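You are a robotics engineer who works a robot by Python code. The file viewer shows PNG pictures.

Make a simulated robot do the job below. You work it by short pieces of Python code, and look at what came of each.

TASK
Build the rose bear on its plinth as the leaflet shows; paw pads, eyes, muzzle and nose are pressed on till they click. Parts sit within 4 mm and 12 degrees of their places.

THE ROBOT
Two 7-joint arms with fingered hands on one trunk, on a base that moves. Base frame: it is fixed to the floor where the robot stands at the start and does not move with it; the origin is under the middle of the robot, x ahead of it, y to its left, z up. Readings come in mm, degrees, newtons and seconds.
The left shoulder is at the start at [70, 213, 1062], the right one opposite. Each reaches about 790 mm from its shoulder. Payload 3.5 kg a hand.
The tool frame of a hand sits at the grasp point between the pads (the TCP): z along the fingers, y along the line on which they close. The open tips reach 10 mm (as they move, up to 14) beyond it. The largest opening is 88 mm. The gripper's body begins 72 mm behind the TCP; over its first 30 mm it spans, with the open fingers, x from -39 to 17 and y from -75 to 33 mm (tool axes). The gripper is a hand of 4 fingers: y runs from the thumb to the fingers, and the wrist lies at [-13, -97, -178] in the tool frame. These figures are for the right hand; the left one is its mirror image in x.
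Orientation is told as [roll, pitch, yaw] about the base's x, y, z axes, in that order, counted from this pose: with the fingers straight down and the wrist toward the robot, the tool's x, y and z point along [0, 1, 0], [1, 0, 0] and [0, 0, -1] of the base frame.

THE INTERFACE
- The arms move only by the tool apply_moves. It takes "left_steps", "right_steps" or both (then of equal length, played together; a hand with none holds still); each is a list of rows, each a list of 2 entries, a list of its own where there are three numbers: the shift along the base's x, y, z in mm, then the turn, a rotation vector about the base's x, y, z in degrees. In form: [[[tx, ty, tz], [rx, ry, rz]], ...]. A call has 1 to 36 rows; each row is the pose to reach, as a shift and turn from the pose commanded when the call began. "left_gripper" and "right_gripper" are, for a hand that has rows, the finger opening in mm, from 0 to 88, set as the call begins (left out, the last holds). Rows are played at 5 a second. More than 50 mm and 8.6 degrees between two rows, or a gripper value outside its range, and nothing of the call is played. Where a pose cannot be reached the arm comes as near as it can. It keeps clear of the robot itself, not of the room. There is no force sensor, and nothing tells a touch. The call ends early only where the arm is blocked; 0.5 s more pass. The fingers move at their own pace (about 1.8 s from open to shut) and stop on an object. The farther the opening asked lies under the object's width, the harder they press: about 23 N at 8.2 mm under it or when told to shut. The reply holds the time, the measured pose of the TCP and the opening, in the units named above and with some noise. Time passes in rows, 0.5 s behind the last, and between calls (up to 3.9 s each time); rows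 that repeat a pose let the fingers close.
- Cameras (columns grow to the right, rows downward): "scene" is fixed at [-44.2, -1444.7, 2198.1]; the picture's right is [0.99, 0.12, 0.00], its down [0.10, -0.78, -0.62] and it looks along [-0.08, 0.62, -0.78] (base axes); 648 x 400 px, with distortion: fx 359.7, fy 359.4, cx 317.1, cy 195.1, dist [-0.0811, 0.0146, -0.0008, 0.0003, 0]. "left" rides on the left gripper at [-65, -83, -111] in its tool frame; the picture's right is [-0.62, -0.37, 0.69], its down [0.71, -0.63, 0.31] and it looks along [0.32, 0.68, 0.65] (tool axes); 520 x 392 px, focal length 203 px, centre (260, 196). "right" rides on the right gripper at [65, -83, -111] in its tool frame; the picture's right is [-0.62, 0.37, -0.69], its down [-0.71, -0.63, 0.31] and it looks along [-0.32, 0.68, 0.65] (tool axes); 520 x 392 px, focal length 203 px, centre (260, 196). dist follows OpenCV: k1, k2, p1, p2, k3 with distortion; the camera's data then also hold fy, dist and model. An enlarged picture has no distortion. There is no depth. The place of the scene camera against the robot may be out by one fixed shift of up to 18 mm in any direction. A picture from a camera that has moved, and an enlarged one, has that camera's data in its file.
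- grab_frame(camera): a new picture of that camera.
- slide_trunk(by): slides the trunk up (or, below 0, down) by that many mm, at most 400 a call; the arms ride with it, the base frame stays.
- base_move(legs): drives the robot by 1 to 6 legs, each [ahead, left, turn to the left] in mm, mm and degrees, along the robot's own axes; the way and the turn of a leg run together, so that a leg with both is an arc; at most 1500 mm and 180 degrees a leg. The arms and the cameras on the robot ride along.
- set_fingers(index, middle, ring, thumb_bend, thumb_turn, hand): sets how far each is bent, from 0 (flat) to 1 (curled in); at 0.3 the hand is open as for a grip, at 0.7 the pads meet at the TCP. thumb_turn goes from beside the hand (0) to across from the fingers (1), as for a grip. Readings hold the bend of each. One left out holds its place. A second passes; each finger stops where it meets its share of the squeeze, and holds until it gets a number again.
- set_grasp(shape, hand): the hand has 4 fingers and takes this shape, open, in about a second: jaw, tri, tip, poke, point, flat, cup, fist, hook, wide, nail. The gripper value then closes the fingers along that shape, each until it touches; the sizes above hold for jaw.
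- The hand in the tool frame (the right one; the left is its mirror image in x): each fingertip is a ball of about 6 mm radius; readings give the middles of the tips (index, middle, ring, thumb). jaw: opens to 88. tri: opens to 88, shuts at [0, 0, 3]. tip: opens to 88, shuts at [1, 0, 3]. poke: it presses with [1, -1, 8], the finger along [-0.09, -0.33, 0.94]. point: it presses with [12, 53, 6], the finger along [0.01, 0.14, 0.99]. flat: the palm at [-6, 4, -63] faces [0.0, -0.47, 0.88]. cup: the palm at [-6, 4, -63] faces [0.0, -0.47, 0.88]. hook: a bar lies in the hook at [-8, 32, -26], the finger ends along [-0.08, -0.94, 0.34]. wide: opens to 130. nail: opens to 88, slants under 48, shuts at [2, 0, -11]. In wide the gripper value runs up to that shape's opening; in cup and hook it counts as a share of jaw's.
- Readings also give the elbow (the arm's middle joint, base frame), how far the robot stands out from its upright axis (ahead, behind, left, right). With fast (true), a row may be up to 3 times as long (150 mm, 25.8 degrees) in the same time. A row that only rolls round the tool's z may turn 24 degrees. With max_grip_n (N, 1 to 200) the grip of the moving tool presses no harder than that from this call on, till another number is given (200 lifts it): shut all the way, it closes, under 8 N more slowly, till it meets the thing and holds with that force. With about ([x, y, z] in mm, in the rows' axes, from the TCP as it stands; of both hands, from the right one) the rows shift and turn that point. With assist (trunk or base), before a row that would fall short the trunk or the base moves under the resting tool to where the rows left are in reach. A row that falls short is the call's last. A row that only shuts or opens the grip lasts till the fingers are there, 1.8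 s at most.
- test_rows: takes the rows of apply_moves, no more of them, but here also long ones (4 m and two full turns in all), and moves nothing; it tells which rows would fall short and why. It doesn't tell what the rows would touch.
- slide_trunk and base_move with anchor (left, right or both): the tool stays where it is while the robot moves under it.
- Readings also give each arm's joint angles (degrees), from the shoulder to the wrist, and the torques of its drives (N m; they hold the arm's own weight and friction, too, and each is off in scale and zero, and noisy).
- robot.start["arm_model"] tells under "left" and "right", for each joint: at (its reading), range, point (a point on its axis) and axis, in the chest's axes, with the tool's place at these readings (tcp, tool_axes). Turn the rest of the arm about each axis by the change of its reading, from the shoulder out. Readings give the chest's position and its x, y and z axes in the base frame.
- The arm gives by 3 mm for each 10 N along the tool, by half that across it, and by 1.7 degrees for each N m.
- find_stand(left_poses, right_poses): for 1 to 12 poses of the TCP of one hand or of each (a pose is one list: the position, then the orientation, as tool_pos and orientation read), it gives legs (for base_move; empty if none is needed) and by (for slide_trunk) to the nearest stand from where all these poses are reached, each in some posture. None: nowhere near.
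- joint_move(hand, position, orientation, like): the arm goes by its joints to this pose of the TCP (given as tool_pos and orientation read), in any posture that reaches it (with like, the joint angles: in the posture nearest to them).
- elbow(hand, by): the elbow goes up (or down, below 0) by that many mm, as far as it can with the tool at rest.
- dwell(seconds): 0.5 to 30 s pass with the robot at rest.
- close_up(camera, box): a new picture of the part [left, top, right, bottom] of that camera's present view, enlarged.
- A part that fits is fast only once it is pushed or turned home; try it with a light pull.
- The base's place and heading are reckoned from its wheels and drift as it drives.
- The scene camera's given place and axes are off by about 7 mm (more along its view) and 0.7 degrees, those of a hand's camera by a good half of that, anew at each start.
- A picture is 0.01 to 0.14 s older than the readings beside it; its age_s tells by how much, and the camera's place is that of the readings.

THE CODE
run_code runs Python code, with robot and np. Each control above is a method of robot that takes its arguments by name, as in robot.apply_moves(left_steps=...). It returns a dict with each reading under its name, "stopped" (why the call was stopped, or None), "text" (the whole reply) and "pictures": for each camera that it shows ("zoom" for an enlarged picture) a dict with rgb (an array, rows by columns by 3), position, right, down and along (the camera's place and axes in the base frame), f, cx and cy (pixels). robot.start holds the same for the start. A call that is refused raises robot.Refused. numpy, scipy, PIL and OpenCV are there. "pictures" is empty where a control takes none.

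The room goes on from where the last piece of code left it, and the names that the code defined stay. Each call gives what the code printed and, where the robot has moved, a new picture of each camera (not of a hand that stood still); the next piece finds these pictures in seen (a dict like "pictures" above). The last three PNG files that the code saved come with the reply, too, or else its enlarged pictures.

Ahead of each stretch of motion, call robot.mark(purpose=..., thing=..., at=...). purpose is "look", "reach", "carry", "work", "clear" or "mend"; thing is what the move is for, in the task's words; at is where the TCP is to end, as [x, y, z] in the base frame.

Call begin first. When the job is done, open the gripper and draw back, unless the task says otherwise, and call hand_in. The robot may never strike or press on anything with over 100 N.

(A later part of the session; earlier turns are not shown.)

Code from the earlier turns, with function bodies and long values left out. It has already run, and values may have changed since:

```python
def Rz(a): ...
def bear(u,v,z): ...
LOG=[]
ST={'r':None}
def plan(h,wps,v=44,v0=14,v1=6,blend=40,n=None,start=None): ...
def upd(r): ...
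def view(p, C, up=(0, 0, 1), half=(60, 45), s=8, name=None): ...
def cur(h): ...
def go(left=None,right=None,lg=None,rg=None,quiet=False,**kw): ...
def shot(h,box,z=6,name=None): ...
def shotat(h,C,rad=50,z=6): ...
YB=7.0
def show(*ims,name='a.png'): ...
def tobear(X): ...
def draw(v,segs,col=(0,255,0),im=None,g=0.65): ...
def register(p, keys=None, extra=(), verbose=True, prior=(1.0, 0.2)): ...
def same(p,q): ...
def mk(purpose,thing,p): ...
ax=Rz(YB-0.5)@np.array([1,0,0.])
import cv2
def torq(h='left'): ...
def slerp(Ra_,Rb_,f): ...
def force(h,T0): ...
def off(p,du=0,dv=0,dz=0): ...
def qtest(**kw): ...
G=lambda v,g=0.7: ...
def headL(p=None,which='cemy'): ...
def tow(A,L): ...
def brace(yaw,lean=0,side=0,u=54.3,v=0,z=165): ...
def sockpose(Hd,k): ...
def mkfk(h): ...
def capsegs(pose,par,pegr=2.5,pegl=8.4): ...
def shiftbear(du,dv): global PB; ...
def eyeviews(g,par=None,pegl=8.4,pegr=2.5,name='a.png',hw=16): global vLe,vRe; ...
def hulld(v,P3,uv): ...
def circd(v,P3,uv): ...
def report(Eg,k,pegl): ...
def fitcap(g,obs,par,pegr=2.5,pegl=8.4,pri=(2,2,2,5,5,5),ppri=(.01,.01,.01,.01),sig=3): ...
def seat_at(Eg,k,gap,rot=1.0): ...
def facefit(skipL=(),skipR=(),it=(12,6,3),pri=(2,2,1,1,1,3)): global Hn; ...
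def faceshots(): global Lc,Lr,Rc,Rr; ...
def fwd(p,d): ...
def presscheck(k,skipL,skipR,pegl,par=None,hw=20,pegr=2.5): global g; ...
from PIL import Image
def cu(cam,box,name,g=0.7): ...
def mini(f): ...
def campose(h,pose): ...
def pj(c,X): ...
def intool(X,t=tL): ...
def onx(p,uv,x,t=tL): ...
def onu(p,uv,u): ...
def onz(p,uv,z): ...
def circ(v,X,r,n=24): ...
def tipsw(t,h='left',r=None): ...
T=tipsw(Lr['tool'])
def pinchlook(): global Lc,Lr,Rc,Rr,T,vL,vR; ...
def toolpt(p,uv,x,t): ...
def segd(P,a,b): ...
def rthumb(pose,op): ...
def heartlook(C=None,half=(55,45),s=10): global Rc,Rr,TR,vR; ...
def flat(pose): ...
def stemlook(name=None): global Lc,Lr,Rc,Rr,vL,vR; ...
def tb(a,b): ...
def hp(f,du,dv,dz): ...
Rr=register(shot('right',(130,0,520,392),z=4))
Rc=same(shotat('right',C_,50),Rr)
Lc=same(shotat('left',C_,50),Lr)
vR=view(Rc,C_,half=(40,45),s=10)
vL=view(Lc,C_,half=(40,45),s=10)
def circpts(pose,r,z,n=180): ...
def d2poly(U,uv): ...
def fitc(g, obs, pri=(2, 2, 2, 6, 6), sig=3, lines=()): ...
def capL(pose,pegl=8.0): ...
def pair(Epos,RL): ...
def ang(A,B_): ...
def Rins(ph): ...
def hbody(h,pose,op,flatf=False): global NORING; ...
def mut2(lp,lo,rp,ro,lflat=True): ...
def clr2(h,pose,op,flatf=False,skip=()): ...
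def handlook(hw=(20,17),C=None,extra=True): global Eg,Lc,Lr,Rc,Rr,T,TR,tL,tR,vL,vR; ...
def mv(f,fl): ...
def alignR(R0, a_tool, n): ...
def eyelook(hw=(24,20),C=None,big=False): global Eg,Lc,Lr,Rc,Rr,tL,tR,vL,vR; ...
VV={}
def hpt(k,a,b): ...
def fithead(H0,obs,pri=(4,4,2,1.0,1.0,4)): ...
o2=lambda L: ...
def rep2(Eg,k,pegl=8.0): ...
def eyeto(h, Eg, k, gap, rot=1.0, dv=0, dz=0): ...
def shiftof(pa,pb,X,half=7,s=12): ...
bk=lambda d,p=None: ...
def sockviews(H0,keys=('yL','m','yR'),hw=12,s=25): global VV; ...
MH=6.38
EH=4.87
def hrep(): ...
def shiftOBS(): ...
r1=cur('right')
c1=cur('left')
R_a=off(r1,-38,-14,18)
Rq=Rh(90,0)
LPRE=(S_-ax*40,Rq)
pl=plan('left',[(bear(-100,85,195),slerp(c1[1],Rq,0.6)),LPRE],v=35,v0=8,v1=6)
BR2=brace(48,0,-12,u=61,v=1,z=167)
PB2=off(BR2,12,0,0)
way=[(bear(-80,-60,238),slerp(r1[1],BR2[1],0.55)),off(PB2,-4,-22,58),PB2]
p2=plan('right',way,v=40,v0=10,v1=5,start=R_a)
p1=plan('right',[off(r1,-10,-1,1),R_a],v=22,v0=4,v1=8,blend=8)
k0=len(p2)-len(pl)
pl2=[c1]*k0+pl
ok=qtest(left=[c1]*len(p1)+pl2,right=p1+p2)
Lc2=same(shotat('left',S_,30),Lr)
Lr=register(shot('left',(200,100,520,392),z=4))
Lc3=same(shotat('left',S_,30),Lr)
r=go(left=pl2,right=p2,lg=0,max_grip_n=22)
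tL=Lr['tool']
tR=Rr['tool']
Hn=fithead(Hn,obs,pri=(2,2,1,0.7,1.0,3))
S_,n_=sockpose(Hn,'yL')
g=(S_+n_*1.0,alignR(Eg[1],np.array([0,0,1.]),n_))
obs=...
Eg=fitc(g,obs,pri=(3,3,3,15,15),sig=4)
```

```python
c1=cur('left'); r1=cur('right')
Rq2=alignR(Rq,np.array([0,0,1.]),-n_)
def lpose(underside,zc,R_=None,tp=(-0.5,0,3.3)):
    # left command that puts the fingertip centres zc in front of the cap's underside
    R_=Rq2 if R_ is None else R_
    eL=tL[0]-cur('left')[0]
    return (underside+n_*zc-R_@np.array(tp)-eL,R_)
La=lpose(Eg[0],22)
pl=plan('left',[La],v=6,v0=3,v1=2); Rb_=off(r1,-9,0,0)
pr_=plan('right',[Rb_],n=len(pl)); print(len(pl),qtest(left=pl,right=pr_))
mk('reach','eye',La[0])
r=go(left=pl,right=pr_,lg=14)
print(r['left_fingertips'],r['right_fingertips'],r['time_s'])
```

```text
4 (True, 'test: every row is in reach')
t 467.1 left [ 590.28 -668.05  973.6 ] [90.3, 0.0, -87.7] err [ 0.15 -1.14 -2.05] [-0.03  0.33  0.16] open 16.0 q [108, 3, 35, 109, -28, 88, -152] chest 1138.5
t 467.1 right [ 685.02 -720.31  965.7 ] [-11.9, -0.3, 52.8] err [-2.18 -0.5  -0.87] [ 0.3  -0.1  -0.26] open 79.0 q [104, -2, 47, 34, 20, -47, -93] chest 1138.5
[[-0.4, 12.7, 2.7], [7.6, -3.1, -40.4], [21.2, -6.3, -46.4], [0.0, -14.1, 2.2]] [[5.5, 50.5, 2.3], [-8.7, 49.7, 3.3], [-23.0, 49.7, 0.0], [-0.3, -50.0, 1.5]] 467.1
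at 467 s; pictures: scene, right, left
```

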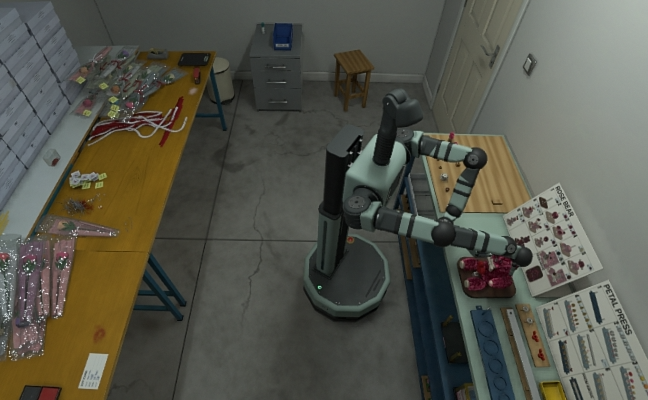

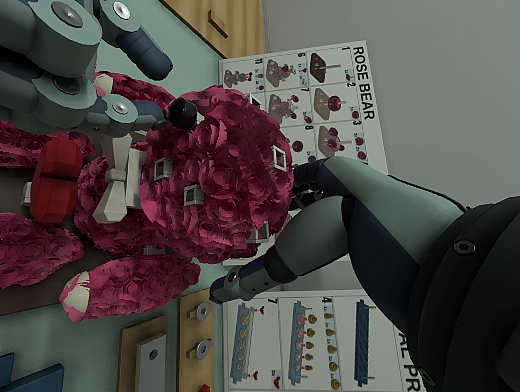

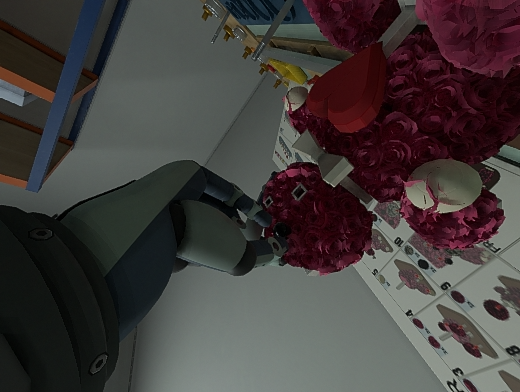

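```python
def pl_look(k='yL',hw=(22,20),dd=8):
    global tL,tR,T,vL,vR,Lr,Rr,Lc,Rc
    Rr=register(shot('right',(100,0,380,330),z=4),verbose=False); Lr=register(shot('left',(200,0,520,392),z=4),verbose=False)
    tL=Lr['tool']; tR=Rr['tool']; S_,n_=sockpose(Hn,k); C=S_+n_*dd
    Lc=same(shotat('left',C,max(hw)*1.4),Lr); Rc=same(shotat('right',C,max(hw)*1.4),Rr)
    vL=view(Lc,C,half=hw,s=480/hw[0]); vR=view(Rc,C,up=ax,half=hw,s=480/hw[0])
    T=tipsw(tL); print('tips rel socket',[np.round((T[i]-S_)@Hn[1],1) for i in (0,3)],'brace tip',np.round(tobear(tipsw(tR,'right')[0]),1))
    ims=[]
    for v in (vL,vR):
        im=draw(v,capL(Eg),g=0.5); im=draw(v,circ(v,T[0],6)+circ(v,T[3],6),col=(0,200,255),im=im); im=draw(v,tow(Hn,headL(which='ym')),col=(255,255,0),im=im); ims.append(im)
    show(*ims,name='a.png')
Lr=register(shot('left',(200,0,520,392),z=4)); tL=Lr['tool']
r1=cur('right')
La=lpose(Eg[0],15.3,tp=(-0.2,-0.3,3.0))
pl=plan('left',[La],n=4); pr_=plan('right',[off(r1,-2,0,0)],n=4)
mk('reach','eye',La[0])
r=go(left=pl,right=pr_,lg=3)
print(r['left_fingertips'])
pl_look()
```

```text
reg left 149 d [ 0.37  1.91 -1.2   0.1   0.01  0.01] rms 0.16 true-cmd [ 0.35  1.22 -2.49] [0.06 0.3  0.15]
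t 478.0 left [ 594.09 -670.43  975.2 ] [90.3, 0.0, -87.8] err [-1.7  -2.29 -1.08] [-0.03  0.33  0.06] open 7.3 q [107, 4, 35, 108, -28, 87, -152] chest 1139.1
t 478.0 right [ 683.23 -720.72  965.5 ] [-12.0, -0.2, 52.6] err [-1.99 -0.72 -1.07] [ 0.16 -0.12 -0.46] open 78.6 q [105, -1, 48, 37, 20, -46, -93] chest 1139.1
[[-1.8, 3.6, 1.7], [8.1, -2.9, -42.8], [20.7, -6.2, -49.6], [0.3, -6.0, 1.7]]
tips rel socket [array([-19.5,  -6. ,  -0.8]), array([-19.5,   3.6,   1.3])] brace tip [ 55.8  -3.  165. ]
at 498 s; pictures: scene, left, a.png
```

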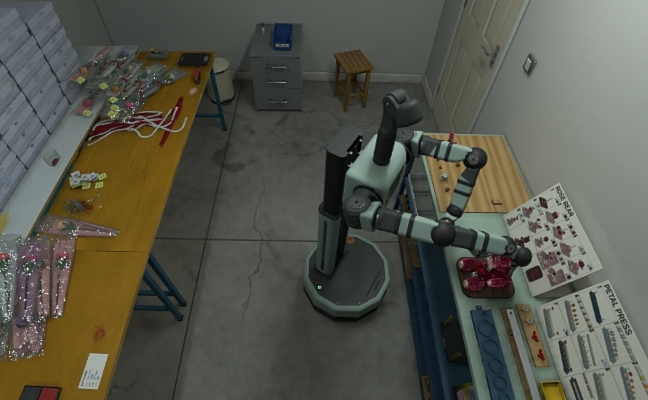

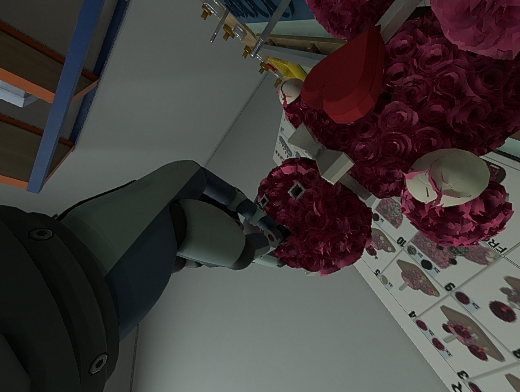

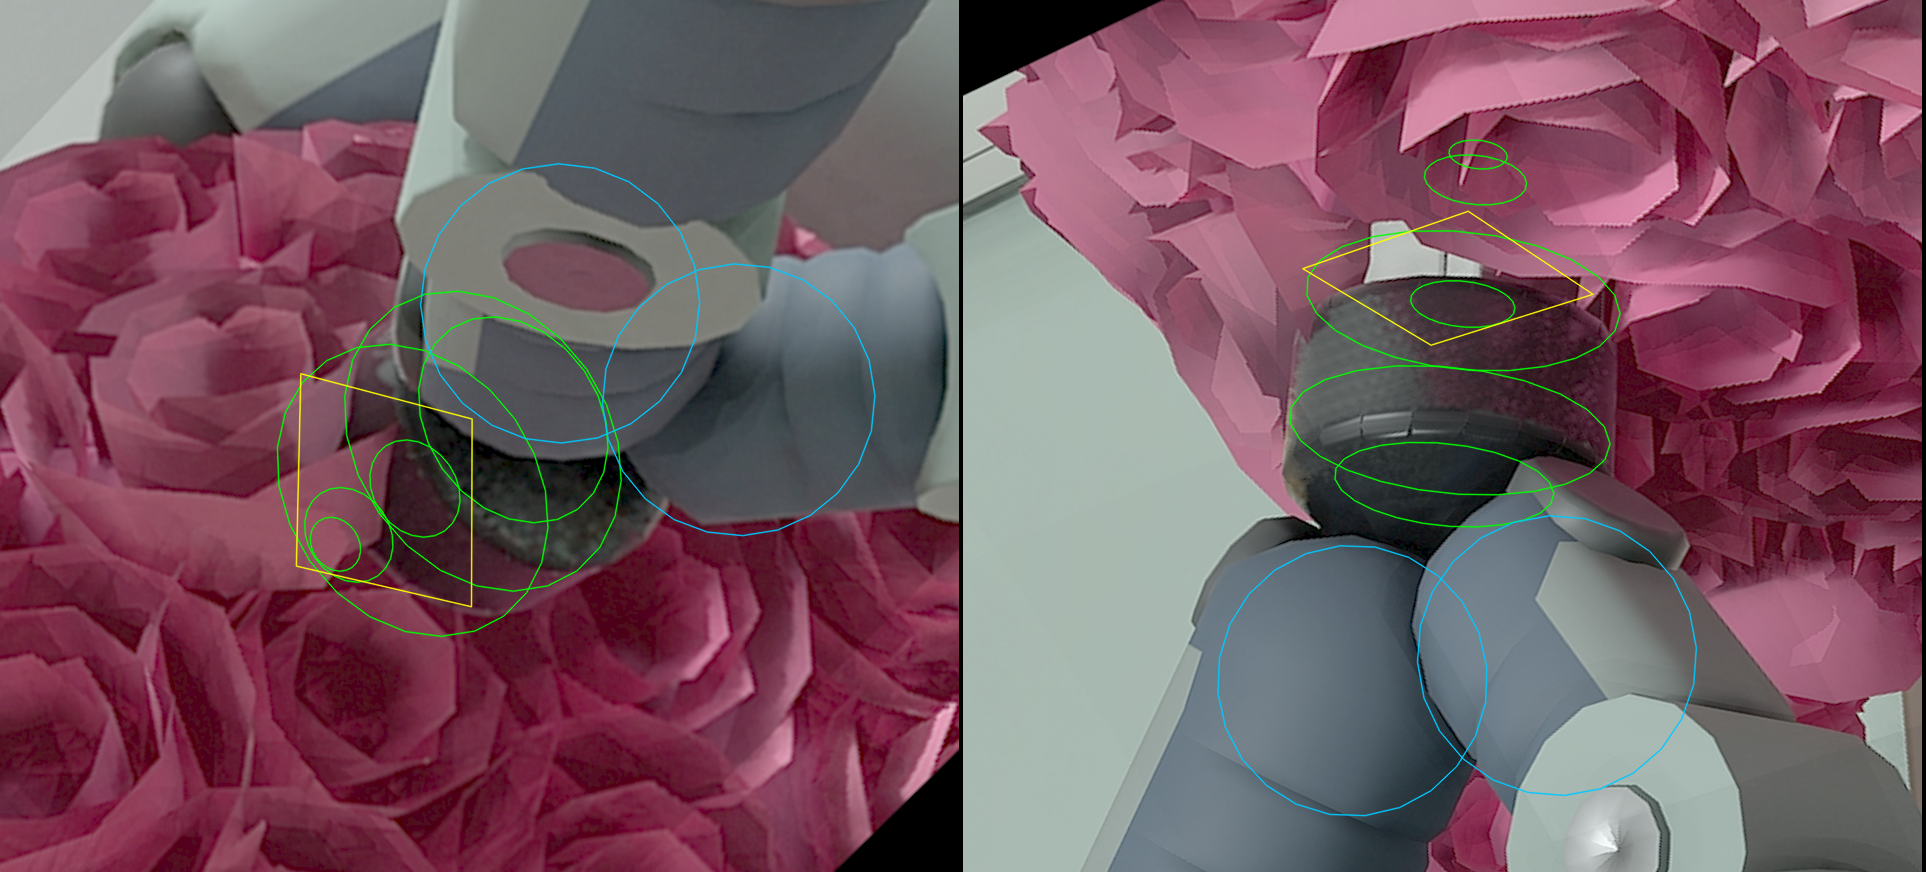

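```python
for l in LOG[-7:]:
    print(l['time_s'],l.get('right_opening'),l.get('right_bend'),l.get('right_fingertips'),'|',l.get('left_opening'),l.get('left_bend'))
print(ST['r']['text'][-900:])
a=robot.grab_frame(camera='right'); b=robot.grab_frame(camera='right')
A=a['pictures']['right']['rgb'].astype(float); B2=b['pictures']['right']['rgb'].astype(float)
d=np.abs(cv2.GaussianBlur(A,(5,5),0)-cv2.GaussianBlur(B2,(5,5),0)).max(2); print(d.max())
show(np.asarray(Image.fromarray(A.astype(np.uint8)).resize((1040,784))),np.asarray(Image.fromarray(np.clip(np.stack([d]*3,2)*12,0,255).astype(np.uint8)).resize((1040,784))),name='a.png')
```

```text
409.1 6.1 [0.7, 0.96, 0.97, 0.74, 1.0] [[0.8, 6.2, 2.4], [-7.6, -3.3, -42.8], [-20.7, -5.8, -48.8], [0.0, -5.2, 0.8]] | 34.9 [0.55, 0.02, 0.02, 0.39, 1.0]
410.6 0.0 [0.7, 0.98, 0.99, 0.7, 1.0] [[1.4, 4.4, 3.5], [-7.6, -2.5, -45.8], [-20.8, -5.9, -50.7], [0.0, -3.3, 2.5]] | 34.9 [0.55, 0.02, 0.02, 0.39, 1.0]
411.5 79.3 [0.33, 0.36, 0.34, 0.33, 0.98] [[4.5, 45.9, 3.4], [-8.1, 43.3, 4.3], [-23.1, 45.2, 1.5], [0.2, -47.1, 2.1]] | 34.9 [0.55, 0.02, 0.02, 0.39, 1.0]
412.7 81.2 [0.3, 0.3, 0.3, 0.35, 0.97] [[4.8, 49.2, 2.1], [-8.7, 49.7, 3.3], [-23.0, 49.7, 0.0], [-0.3, -50.0, 1.5]] | 77.8 [0.32, 0.92, 0.94, 0.33, 0.97]
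426.3 81.2 [0.3, 0.3, 0.3, 0.35, 0.97] [[4.8, 49.2, 2.1], [-8.7, 49.7, 3.3], [-23.0, 49.7, 0.0], [-0.3, -50.0, 1.5]] | 0.0 [0.76, 0.97, 0.98, 0.72, 1.0]
467.1 79.0 [0.31, 0.3, 0.3, 0.35, 0.97] [[5.5, 50.5, 2.3], [-8.7, 49.7, 3.3], [-23.0, 49.7, 0.0], [-0.3, -50.0, 1.5]] | 16.0 [0.64, 0.93, 0.95, 0.62, 1.0]
478.0 78.6 [0.36, 0.3, 0.3, 0.35, 0.97] [[4.3, 42.3, 4.3], [-8.7, 49.7, 3.3], [-23.0, 49.7, 0.0], [-0.3, -50.0, 1.5]] | 7.3 [0.71, 0.95, 0.98, 0.66, 1.0]
nt torques: [13.87, 1.22, 3.57, -1.66, -0.69, 0.56, 0.09]
left_elbow: [475.6, -396.2, 1203.4]
right_tool_pos: [682.4, -720.9, 965.5]
right_orientation: [-12.0, -0.2, 52.6]
right_opening: 78.6
right_shape: jaw
right_bend: [0.36, 0.3, 0.3, 0.35, 0.97]
right_fingertips: [[4.3, 42.3, 4.3], [-8.7, 49.7, 3.3], [-23.0, 49.7, 0.0], [-0.3, -50.0, 1.5]]
right_joint angles: [104.9, -1.4, 47.6, 36.7, 19.9, -45.5, -92.9]
right_joint torques: [24.44, 0.66, 1.66, -1.79, -0.1, -0.86, 0.01]
right_elbow: [312.4, -760.4, 1196.6]
left joints allow a turn about the tool's z of: [20.0, -50.0]
right joints allow a turn about the tool's z of: [100.0, 0.0]
trunk travel left (down, up): [-703.0, 137.0]
robot x, y, heading: [62.4, -439.8, -24.5]
stands out: [722.0, 265.0, 282.0, 277.0]
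chest position: [66.5, -445.0, 1139.1]
chest axes: [[0.9093, -0.4161, -0.0048], [0.4161, 0.9093, -0.0002], [0.0045, -0.0018, 1.0]]
23.59375
too large (784, 2088, 3) scaled by 0.9339080459770115
at 501 s; pictures: a.png
```

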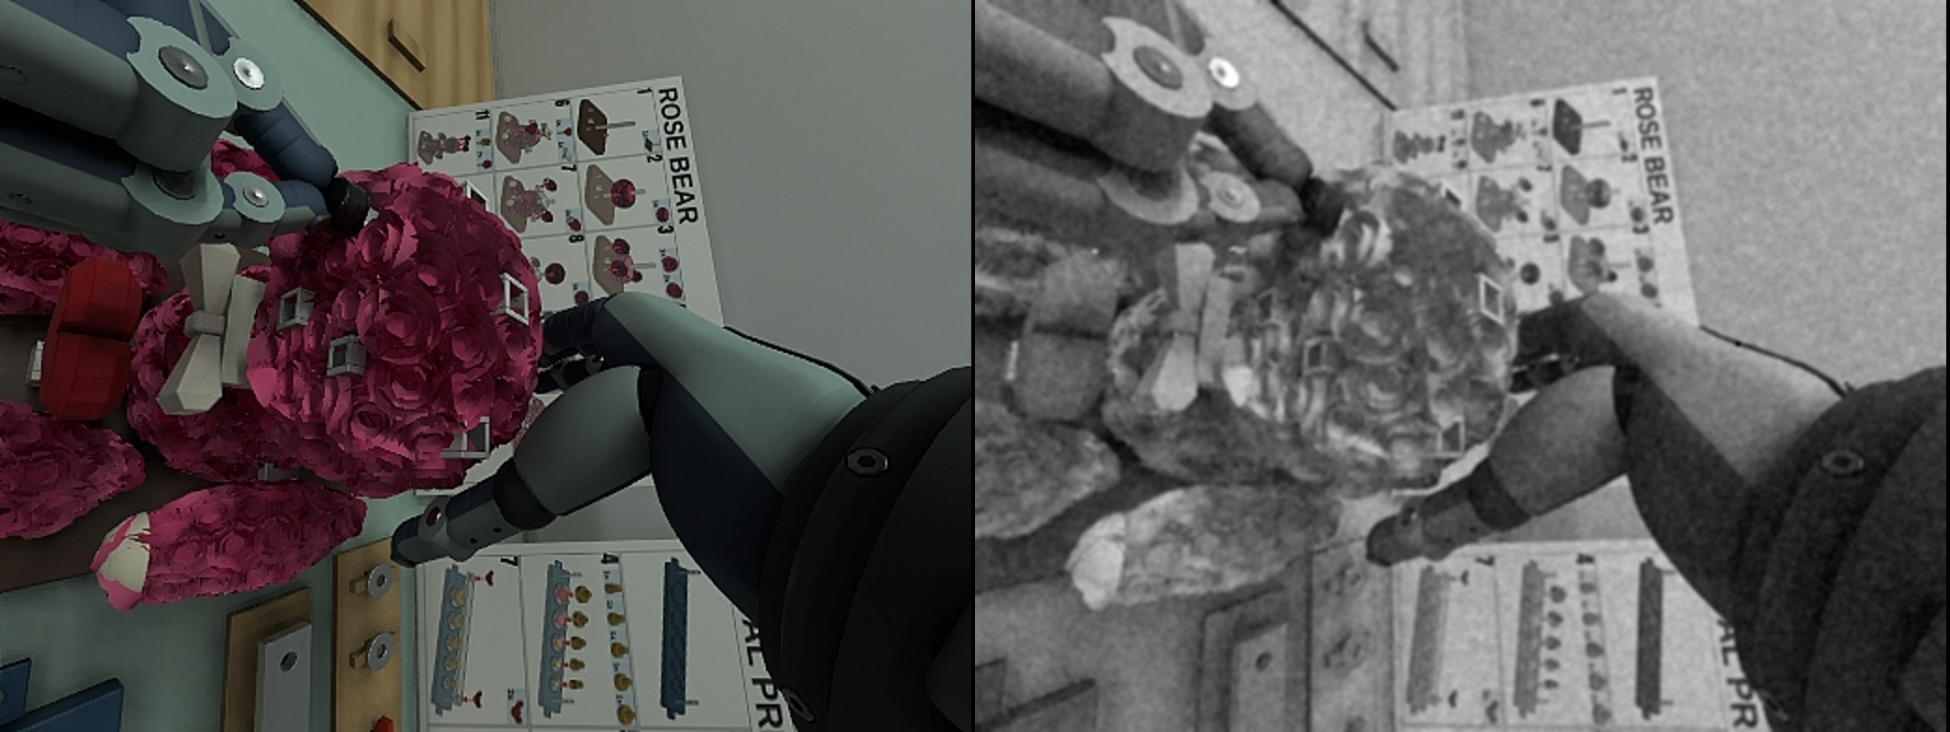

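```python
c1=cur('left'); r1=cur('right'); T0L=torq('left'); T0R=torq('right')
S_,n_=sockpose(Hn,'yL')
def sh(p,d,extra=(0,0,0)): return (p[0]-n_*d+Rz(YB)@np.array(extra,float),p[1])
fs=[0.1,0.25,0.42,0.6,0.78,0.92,1,1]
pl=[sh(c1,10.5*f,(0,0.8*min(1,f*4),-0.3*min(1,f*4))) for f in fs]; pr_=[off(r1,-8*max(0,(f-0.1)/0.9),0,0) for f in fs]
print(qtest(left=pl,right=pr_))
mk('work','eye',pl[-1][0])
r=go(left=pl,right=pr_,rg=88)
print('F left',force('left',T0L),'F right',force('right',T0R),r['left_fingertips'],r['right_fingertips'][0])
pl_look()
```

```text
(True, 'test: every row is in reach')
t 504.6 left [ 595.1  -671.03  975.3 ] [90.4, 0.1, -88.3] err [-11.11  -4.13  -0.8 ] [ 0.08  0.23 -0.44] open 7.9 q [108, 3, 35, 108, -28, 86, -152] chest 1139.5
t 504.6 right [ 676.43 -722.05  966.1 ] [-12.1, -0.4, 51.6] err [-0.81 -1.31 -0.47] [ 0.26 -0.32 -1.46] open 78.6 q [106, 1, 48, 41, 21, -42, -93] chest 1139.5
F left [17.5 -0.9 -2.1] F right [-9.9  1.4  0.1] [[-1.8, 3.6, 1.7], [8.5, -2.9, -43.6], [21.0, -4.9, -51.8], [0.5, -7.4, 0.4]] [2.5, 45.8, 2.8]
tips rel socket [array([-18.8,  -6.3,  -1.5]), array([-20. ,   4.7,   0.9])] brace tip [ 54.5  -5.  168.7]
at 525 s; pictures: scene, right, a.png
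```

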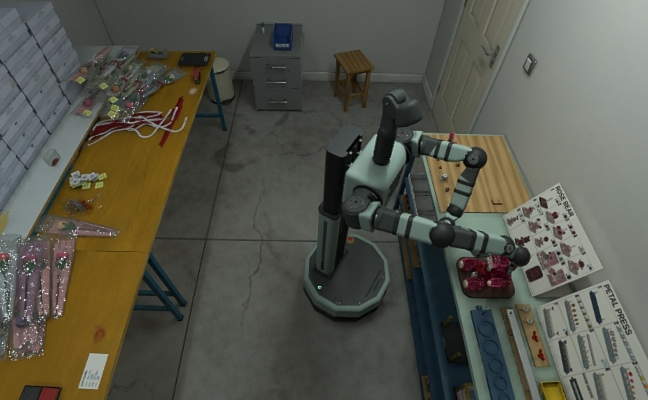

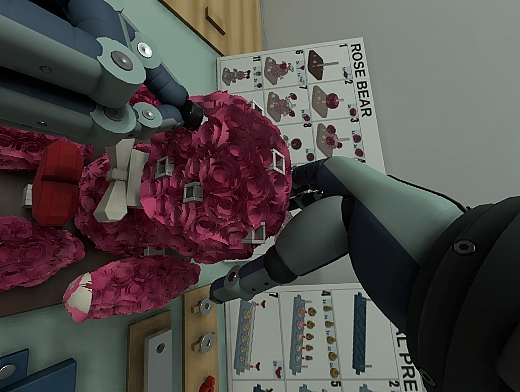

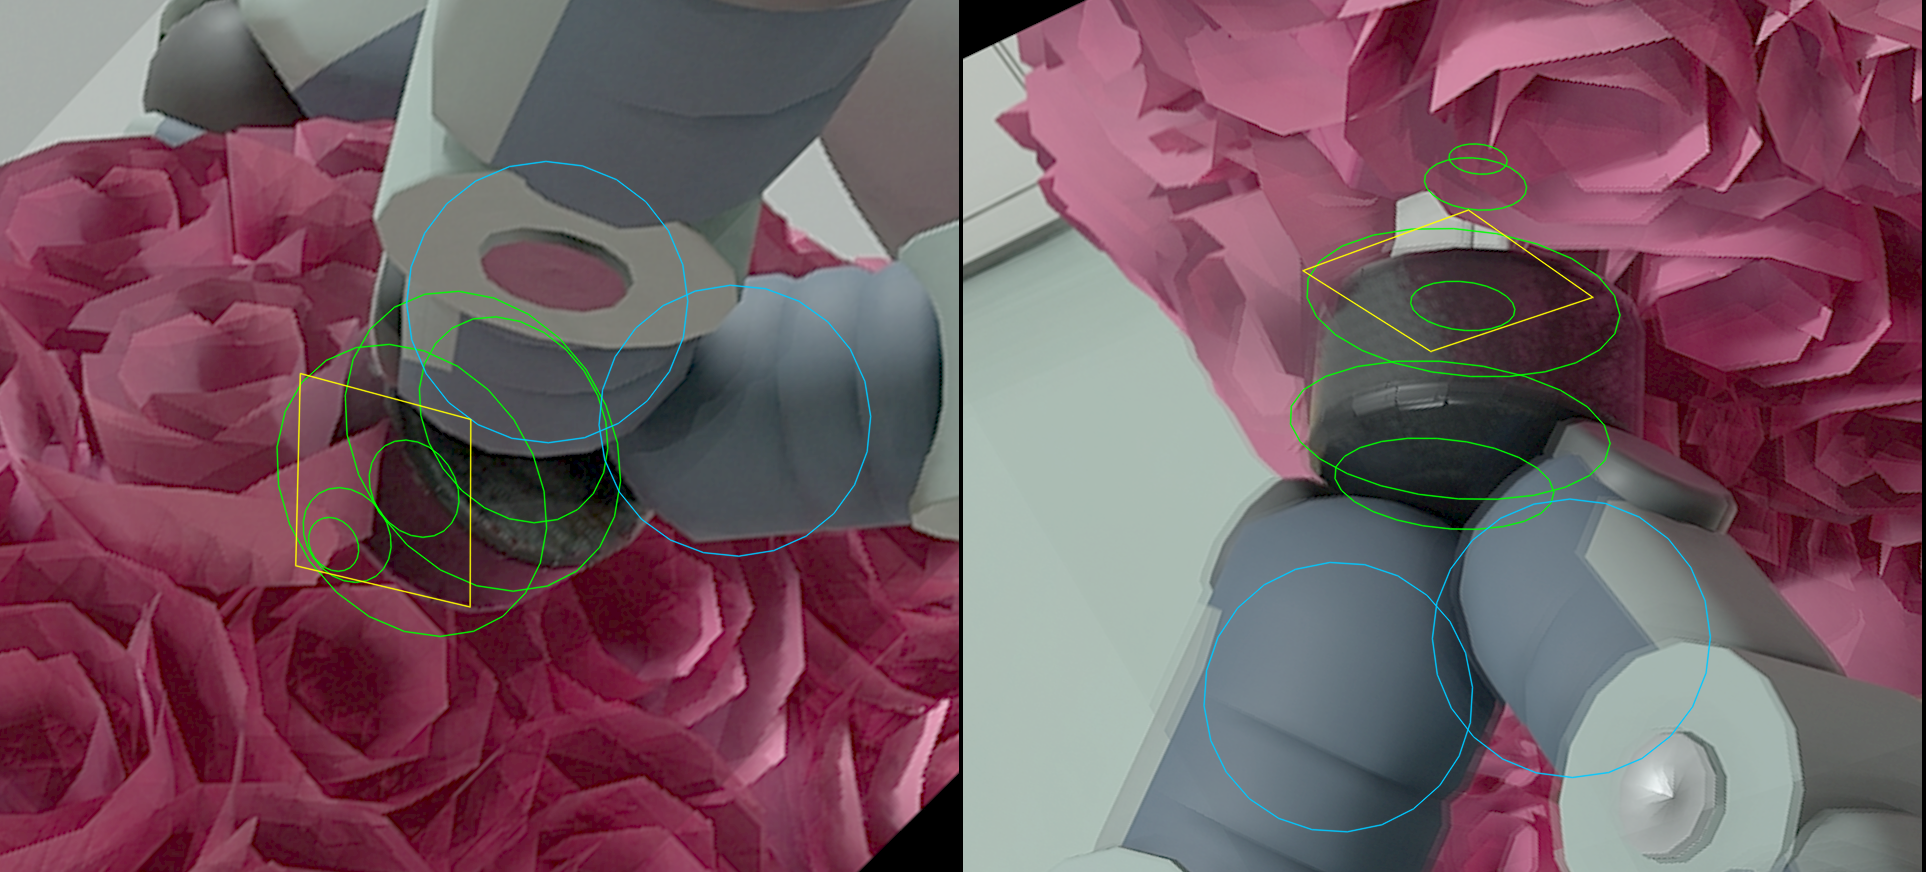

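```python
c2=cur('left'); r2=cur('right')
ds=[(1.8,1.8),(3.6,3.6),(4.2,4.2),(4.2,4.2)]
pl=[sh(c2,a) for a,b in ds]; pr_=[off(r2,-b,0,0) for a,b in ds]
mk('work','eye',pl[-1][0])
r=go(left=pl,right=pr_)
print('F left',force('left',T0L),'F right',force('right',T0R),r['left_fingertips'])
ds=[(2,2),(-2,-2),(-6,-6),(-10,-10),(-13.5,-13),(-15,-14)]
pl=[sh(c2,a) for a,b in ds]; pr_=[off(r2,-b,0,0) for a,b in ds]
r=go(left=pl,right=pr_)
print(r['left_fingertips'],r['right_fingertips'][0])
t0=r['time_s']
pl_look()
```

```text
t 527.0 left [ 596.2  -670.62  974.8 ] [90.3, 0.2, -88.4] err [-14.21  -3.9   -1.35] [ 0.17  0.34 -0.54] open 8.3 q [107, 4, 35, 108, -28, 85, -152] chest 1138.5
t 527.0 right [ 674.54 -722.66  968.7 ] [-12.4, -0.5, 51.0] err [ 1.47 -1.53  2.13] [ 0.15 -0.62 -2.06] open 78.9 q [107, 2, 49, 44, 21, -41, -92] chest 1138.5
F left [24.  -1.5 -0.5] F right [-12.6   2.1  -5. ] [[-2.1, 3.0, 2.4], [8.5, -2.9, -43.6], [21.0, -4.9, -51.8], [1.2, -7.9, 1.5]]
t 529.1 left [ 591.39 -669.44  975.8 ] [90.7, 0.1, -87.8] err [ 0.17 -1.91 -0.14] [ 0.09 -0.06  0.06] open 5.4 q [108, 3, 35, 109, -27, 88, -151] chest 1139.4
t 529.1 right [ 688.42 -719.6   965.7 ] [-11.7, -0.3, 52.8] err [-2.77 -0.15 -0.87] [ 0.42  0.06 -0.26] open 78.5 q [103, -4, 46, 30, 18, -49, -92] chest 1139.4
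[[-0.6, 5.7, 3.0], [8.6, -3.0, -39.8], [21.0, -6.4, -46.9], [0.1, -9.2, 2.9]] [6.9, 36.6, 5.6]
tips rel socket [array([-22.2,  -6.3,   0.7]), array([-22.3,   8.6,   1.5])] brace tip [ 55.7  -5.5 162.4]
at 549 s; pictures: scene, right, left, a.png
```

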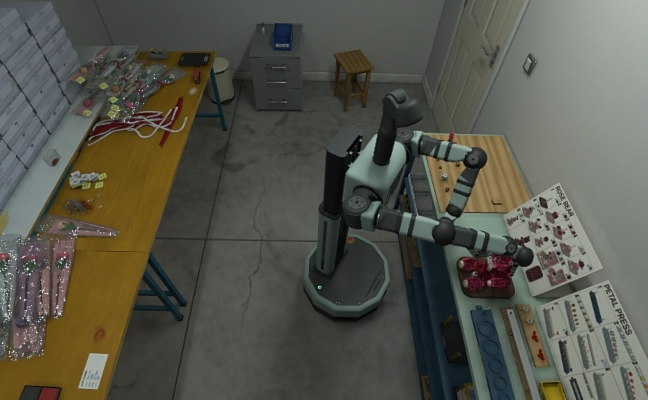

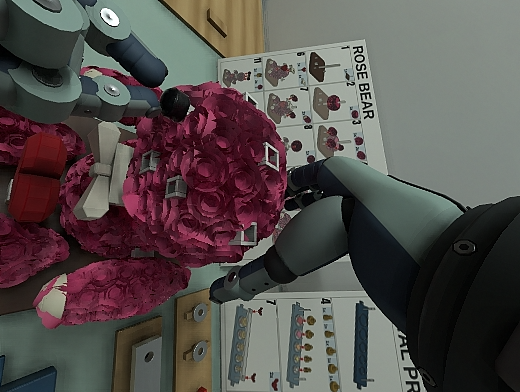

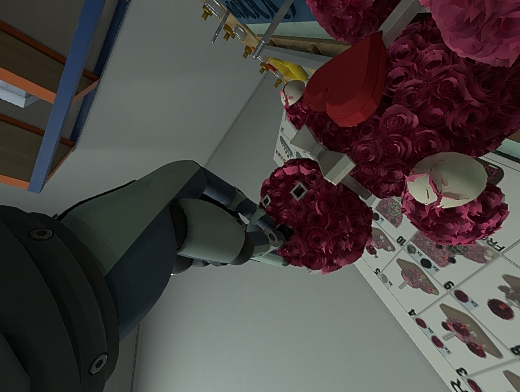

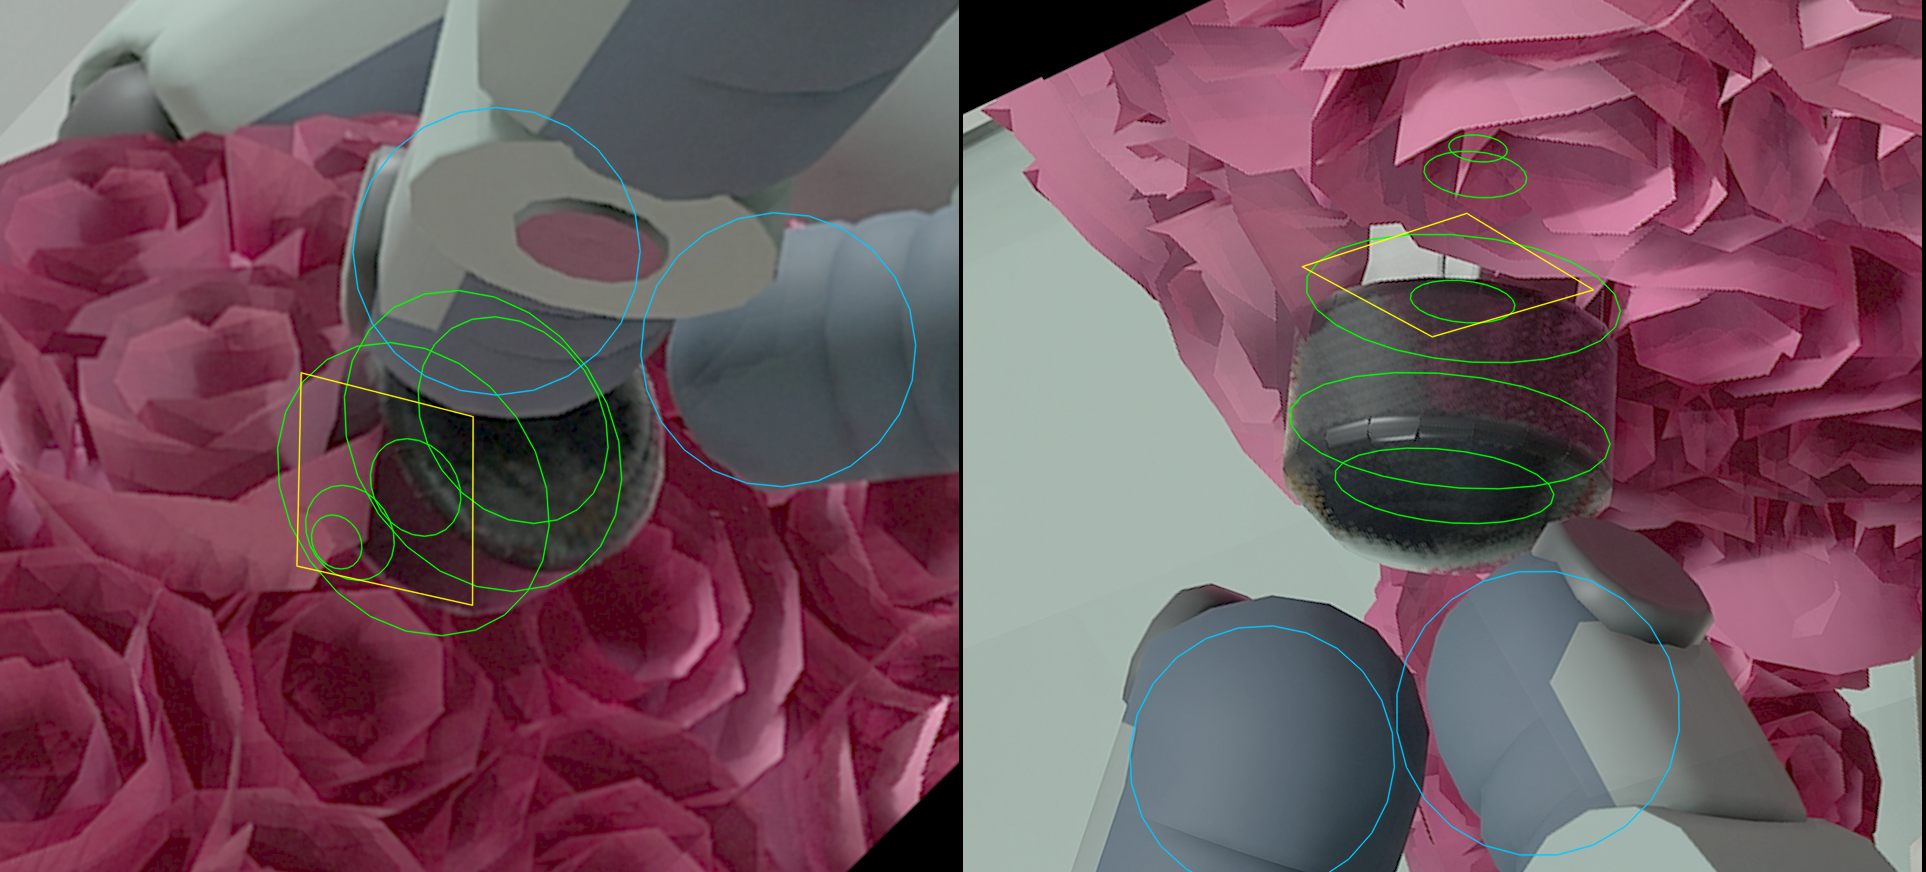

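```python
r1=cur('right')
mk('clear','head',off(r1,12,0,0)[0])
pr_=plan('right',[off(r1,11,2,0)],n=3); print(qtest(right=pr_))
r=go(right=pr_,rg=88,max_grip_n=200)
print(r['right_fingertips'],r['right_bend'],r['time_s'])
a=robot.grab_frame(camera='right')
Rr=register(shot('right',(100,0,380,330),z=4)); Lr=register(shot('left',(200,0,520,392),z=4)); tL=Lr['tool']; tR=Rr['tool']
sockviews(Hn)
```

```text
(True, 'test: every row is in reach')
t 551.6 right [ 700.21 -716.04  965.7 ] [-11.9, -0.3, 52.8] err [-1.75  0.39 -0.87] [ 0.3  -0.1  -0.26] open 81.2 q [97, -11, 38, 13, 10, -59, -84] chest 1139.5
[[4.6, 48.7, 1.7], [-8.7, 49.7, 3.3], [-23.0, 49.7, 0.0], [-0.3, -50.0, 1.5]] [0.3, 0.3, 0.3, 0.35, 0.97] 551.6
reg right 264 d [-0.96  1.78 -0.14  0.01  0.12  0.2 ] rms 0.08 true-cmd [-2.52  2.44 -0.28] [0.33 0.02 0.02]
reg left 156 d [-0.36  1.45 -0.83  0.09  0.02  0.09] rms 0.09 true-cmd [-0.57  0.92 -0.8 ] [ 0.16 -0.04  0.11]
at 573 s; pictures: scene, right, a.png, b.png
```

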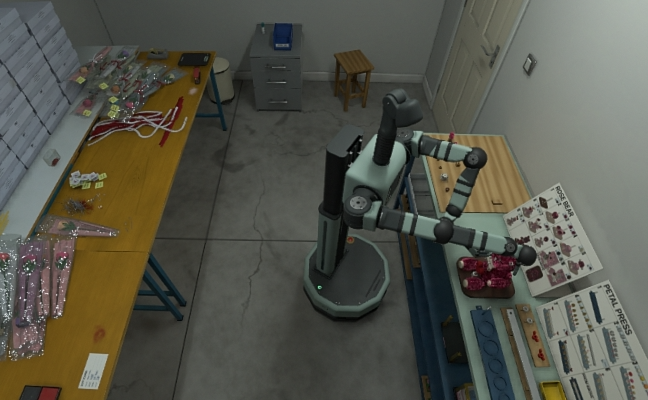

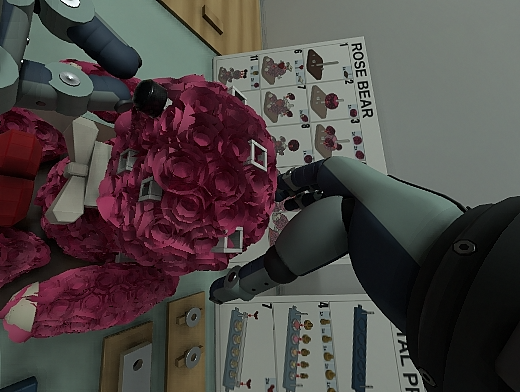

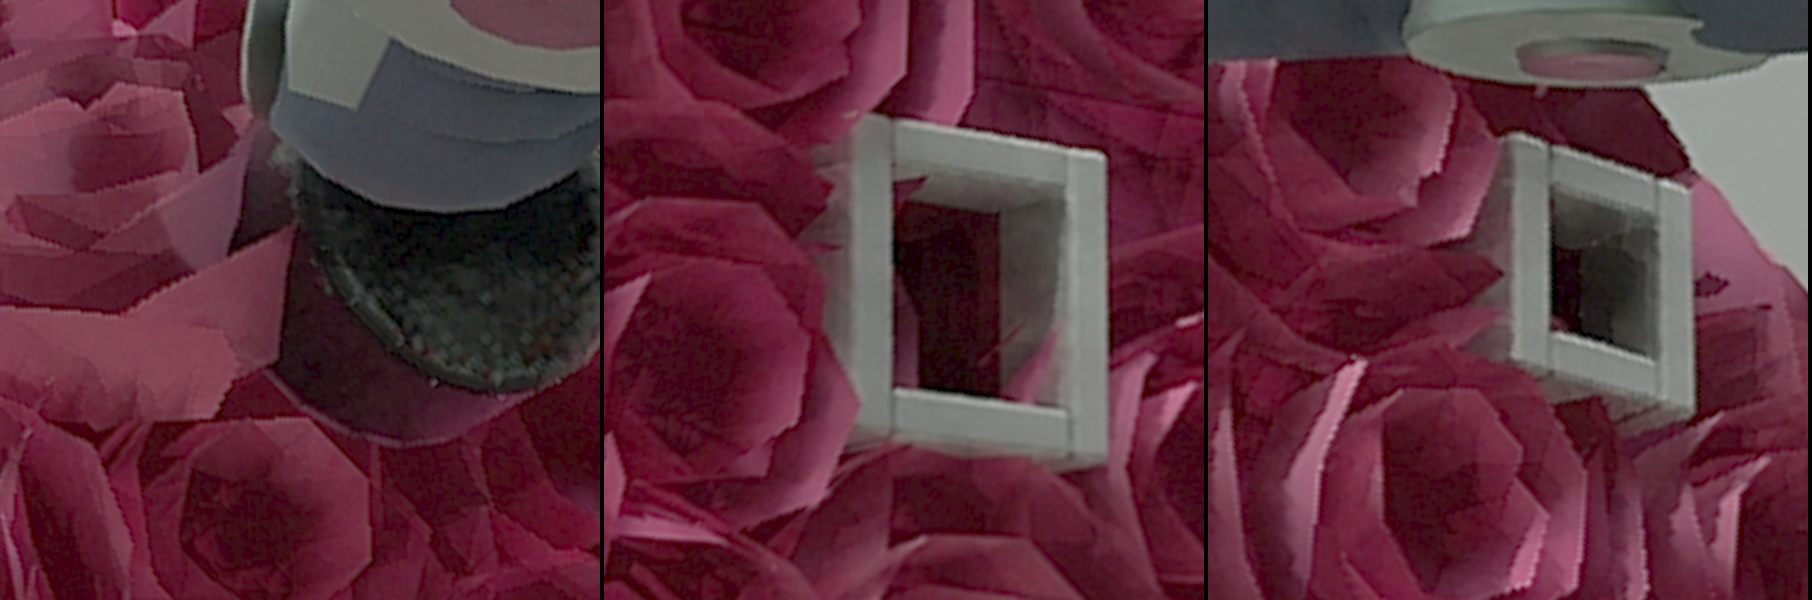

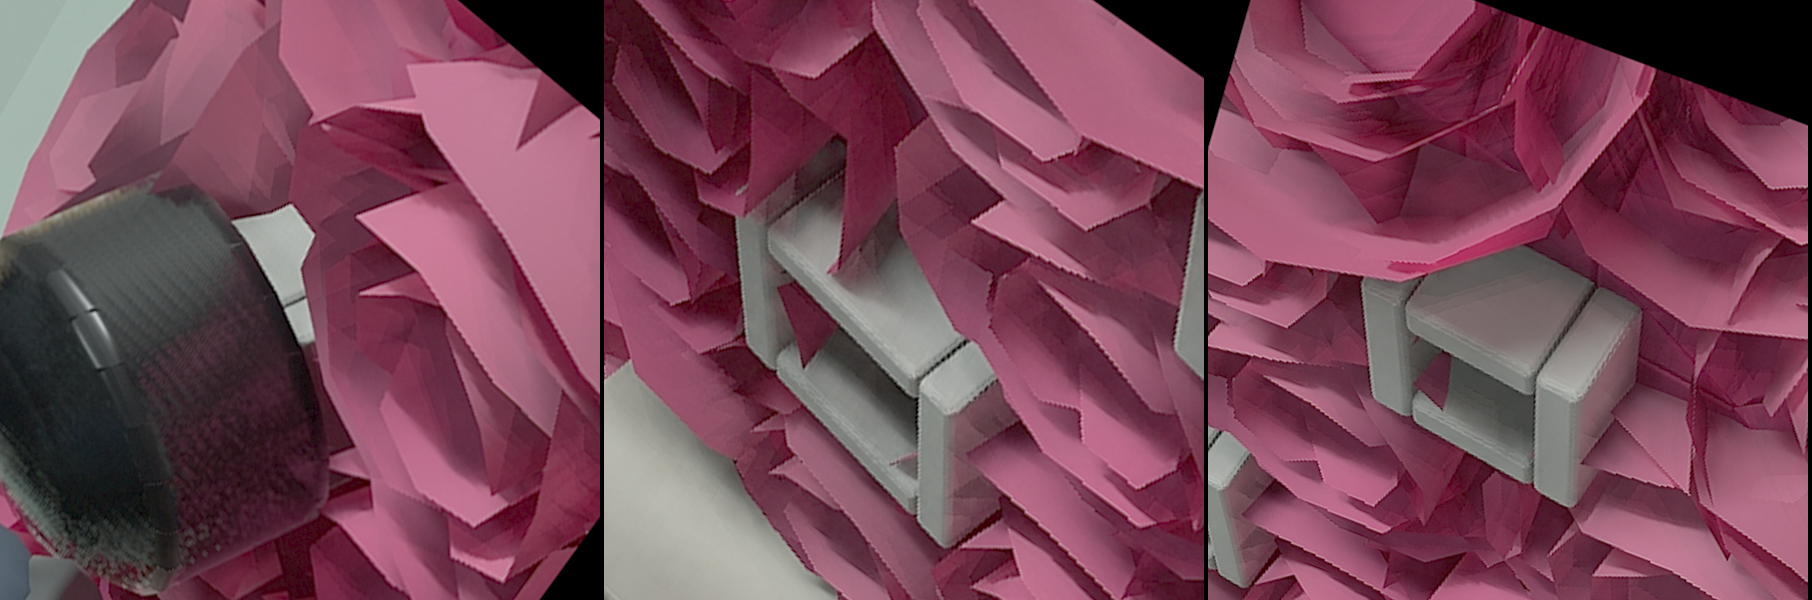

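```python
obs=[(VV['Lm'],hpt('m',MH,MH),(253,112)),(VV['Lm'],hpt('m',-MH,MH),(502,153)),(VV['Lm'],hpt('m',-MH,-MH),(502,457)),(VV['Lm'],hpt('m',MH,-MH),(253,431)),
 (VV['LyR'],hpt('yR',EH,EH),(303,133)),(VV['LyR'],hpt('yR',-EH,EH),(482,186)),(VV['LyR'],hpt('yR',-EH,-EH),(487,413)),(VV['LyR'],hpt('yR',EH,-EH),(303,360)),
 (VV['Rm'],hpt('m',MH,-MH),(144,344)),(VV['Rm'],hpt('m',-MH,MH),(344,404)),(VV['Rm'],hpt('m',-MH,-MH),(341,546)),
 (VV['RyR'],hpt('yR',EH,-EH),(167,398)),(VV['RyR'],hpt('yR',-EH,EH),(367,397)),(VV['RyR'],hpt('yR',-EH,-EH),(365,507))]
Hn=fithead(Hn,obs,pri=(4,4,1,0.7,1.0,3)); hrep()
S_,n_=sockpose(Hn,'yL')
g=(S_+n_*0.3,alignR(Eg[1],np.array([0,0,1.]),n_))
obs=[(VV['LyL'],7.36,0.2,[(268,372),(320,420),(400,445),(480,420)]),(VV['LyL'],7.36,6.6,[(295,200),(325,275),(400,350),(490,390),(560,375)]),
 (VV['RyL'],7.36,0.2,[(185,187),(230,225),(275,295),(315,385),(330,470),(315,515)]),(VV['RyL'],7.36,6.6,[(40,245),(85,310),(135,410),(168,500),(175,565),(150,595)])]
Eg=fitc(g,obs,pri=(3,3,3,15,15),sig=4); rep2(Eg,'yL')
T=tipsw(tL,'left',LOG[-1]); print('tips rel socket',[np.round((T[i]-S_)@Hn[1],1) for i in (0,3)])
```

```text
x [-4.07 -1.33  0.2  -0.07 -0.23 -1.05] sd [0.23 0.36 0.25 0.15 0.39 0.54] res mm [-0.08 -0.28  0.13 -0.19  0.18  0.13 -0.16 -0.04  0.   -0.13  0.02  0.03 -0.12  0.17 -0.05  0.26 -0.06 -0.11  0.07  0.36  0.24  0.15 -0.23 -0.11 -0.01  0.04
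 -0.03 -0.02]
head [ -0.87  -1.67 119.63] [-0.34 -0.86 -3.97]
x [ 0.28  0.26 -0.31 -1.59 -1.04] sd [0.18 0.16 0.08 0.95 0.9 ] res [ 0.1  0.7  0.3 -0.6  1.   0.  -1.7 -0.3 -0.2 -0.8  0.2  0.7  1.6  1.5 -0.3  0.4 -1.4 -1.4 -0.3  0.1  1. ]
underside [ 0.01 -0.3   0.24] peg tip [ 8.01 -0.43  0.  ] tilt (v,z) deg [-0.9 -1.7]
tips rel socket [array([-18.2,  -6.7,   1.1]), array([-19. ,   7.4,   1.9])]
at 573 s; pictures: none, as the robot has not moved
```

```python
c1=cur('left'); Rq2=c1[1]
La=lpose(Eg[0],6.7,R_=c1[1],tp=(-0.8,-0.2,4.2))
print(np.round(tobear(La[0])-tobear(c1[0]),1))
pl=[c1,c1]+plan('left',[La],n=4)
mk('work','eye',La[0])
r=go(left=pl,lg=21,max_grip_n=5)
print(r['left_fingertips'])
r=go(left=[La],lg=0,max_grip_n=5)
print(r['left_fingertips'])
if r['left_opening']>15: r=go(left=[La]); print(r['left_fingertips'])
def quick(k,hw=(20,18),dd=4):
    R_=register(shot('right',(100,0,380,330),z=3),verbose=False); S_,n_=sockpose(Hn,k)
    return view(same(shotat('right',S_+n_*dd,max(hw)*1.4),R_),S_+n_*dd,up=ax,half=hw,s=440/hw[0])
q0=quick('yL')
Lb_=sh(La,-3.0)
r=go(left=[sh(La,-1.2),sh(La,-2.4),Lb_])
q1=quick('yL')
show(G(q0,0.5),G(q1,0.5),name='a.png')
print('head shift',shiftof(q0,q1,S_-n_*8+np.array([0,0,8]),half=5),'cap shift',shiftof(q0,q1,S_+n_*3+np.array([0,0,7]),half=3))
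```

```text
[10.3 -1.2 -0.2]
t 575.6 left [ 601.19 -668.8   974.  ] [90.7, 0.1, -87.8] err [-0.45 -1.04 -1.7 ] [ 0.09 -0.06  0.06] open 18.9 q [108, 4, 34, 108, -27, 86, -151] chest 1139.5
[[-0.7, 16.1, 3.1], [8.6, -3.0, -39.8], [21.0, -6.4, -46.9], [0.1, -17.0, 3.2]]
t 577.0 left [ 600.79 -668.8   974.1 ] [90.7, 0.1, -87.8] err [-0.85 -1.04 -1.6 ] [ 0.09 -0.06  0.06] open 9.4 q [108, 4, 34, 108, -27, 86, -151] chest 1139.5
[[-0.3, 12.2, 4.3], [7.5, -2.9, -42.7], [20.6, -5.9, -49.1], [0.5, -11.4, 2.6]]
t 586.3 left [ 598.5  -670.81  974.4 ] [90.7, 0.1, -87.8] err [-0.14 -2.98 -1.25] [ 0.09 -0.06  0.06] open 8.2 q [108, 3, 35, 108, -27, 86, -151] chest 1139.5
head shift [0.49 0.46 0.82] cap shift [0.42 0.35 0.9 ]
at 594 s; pictures: scene, left, a.png
```

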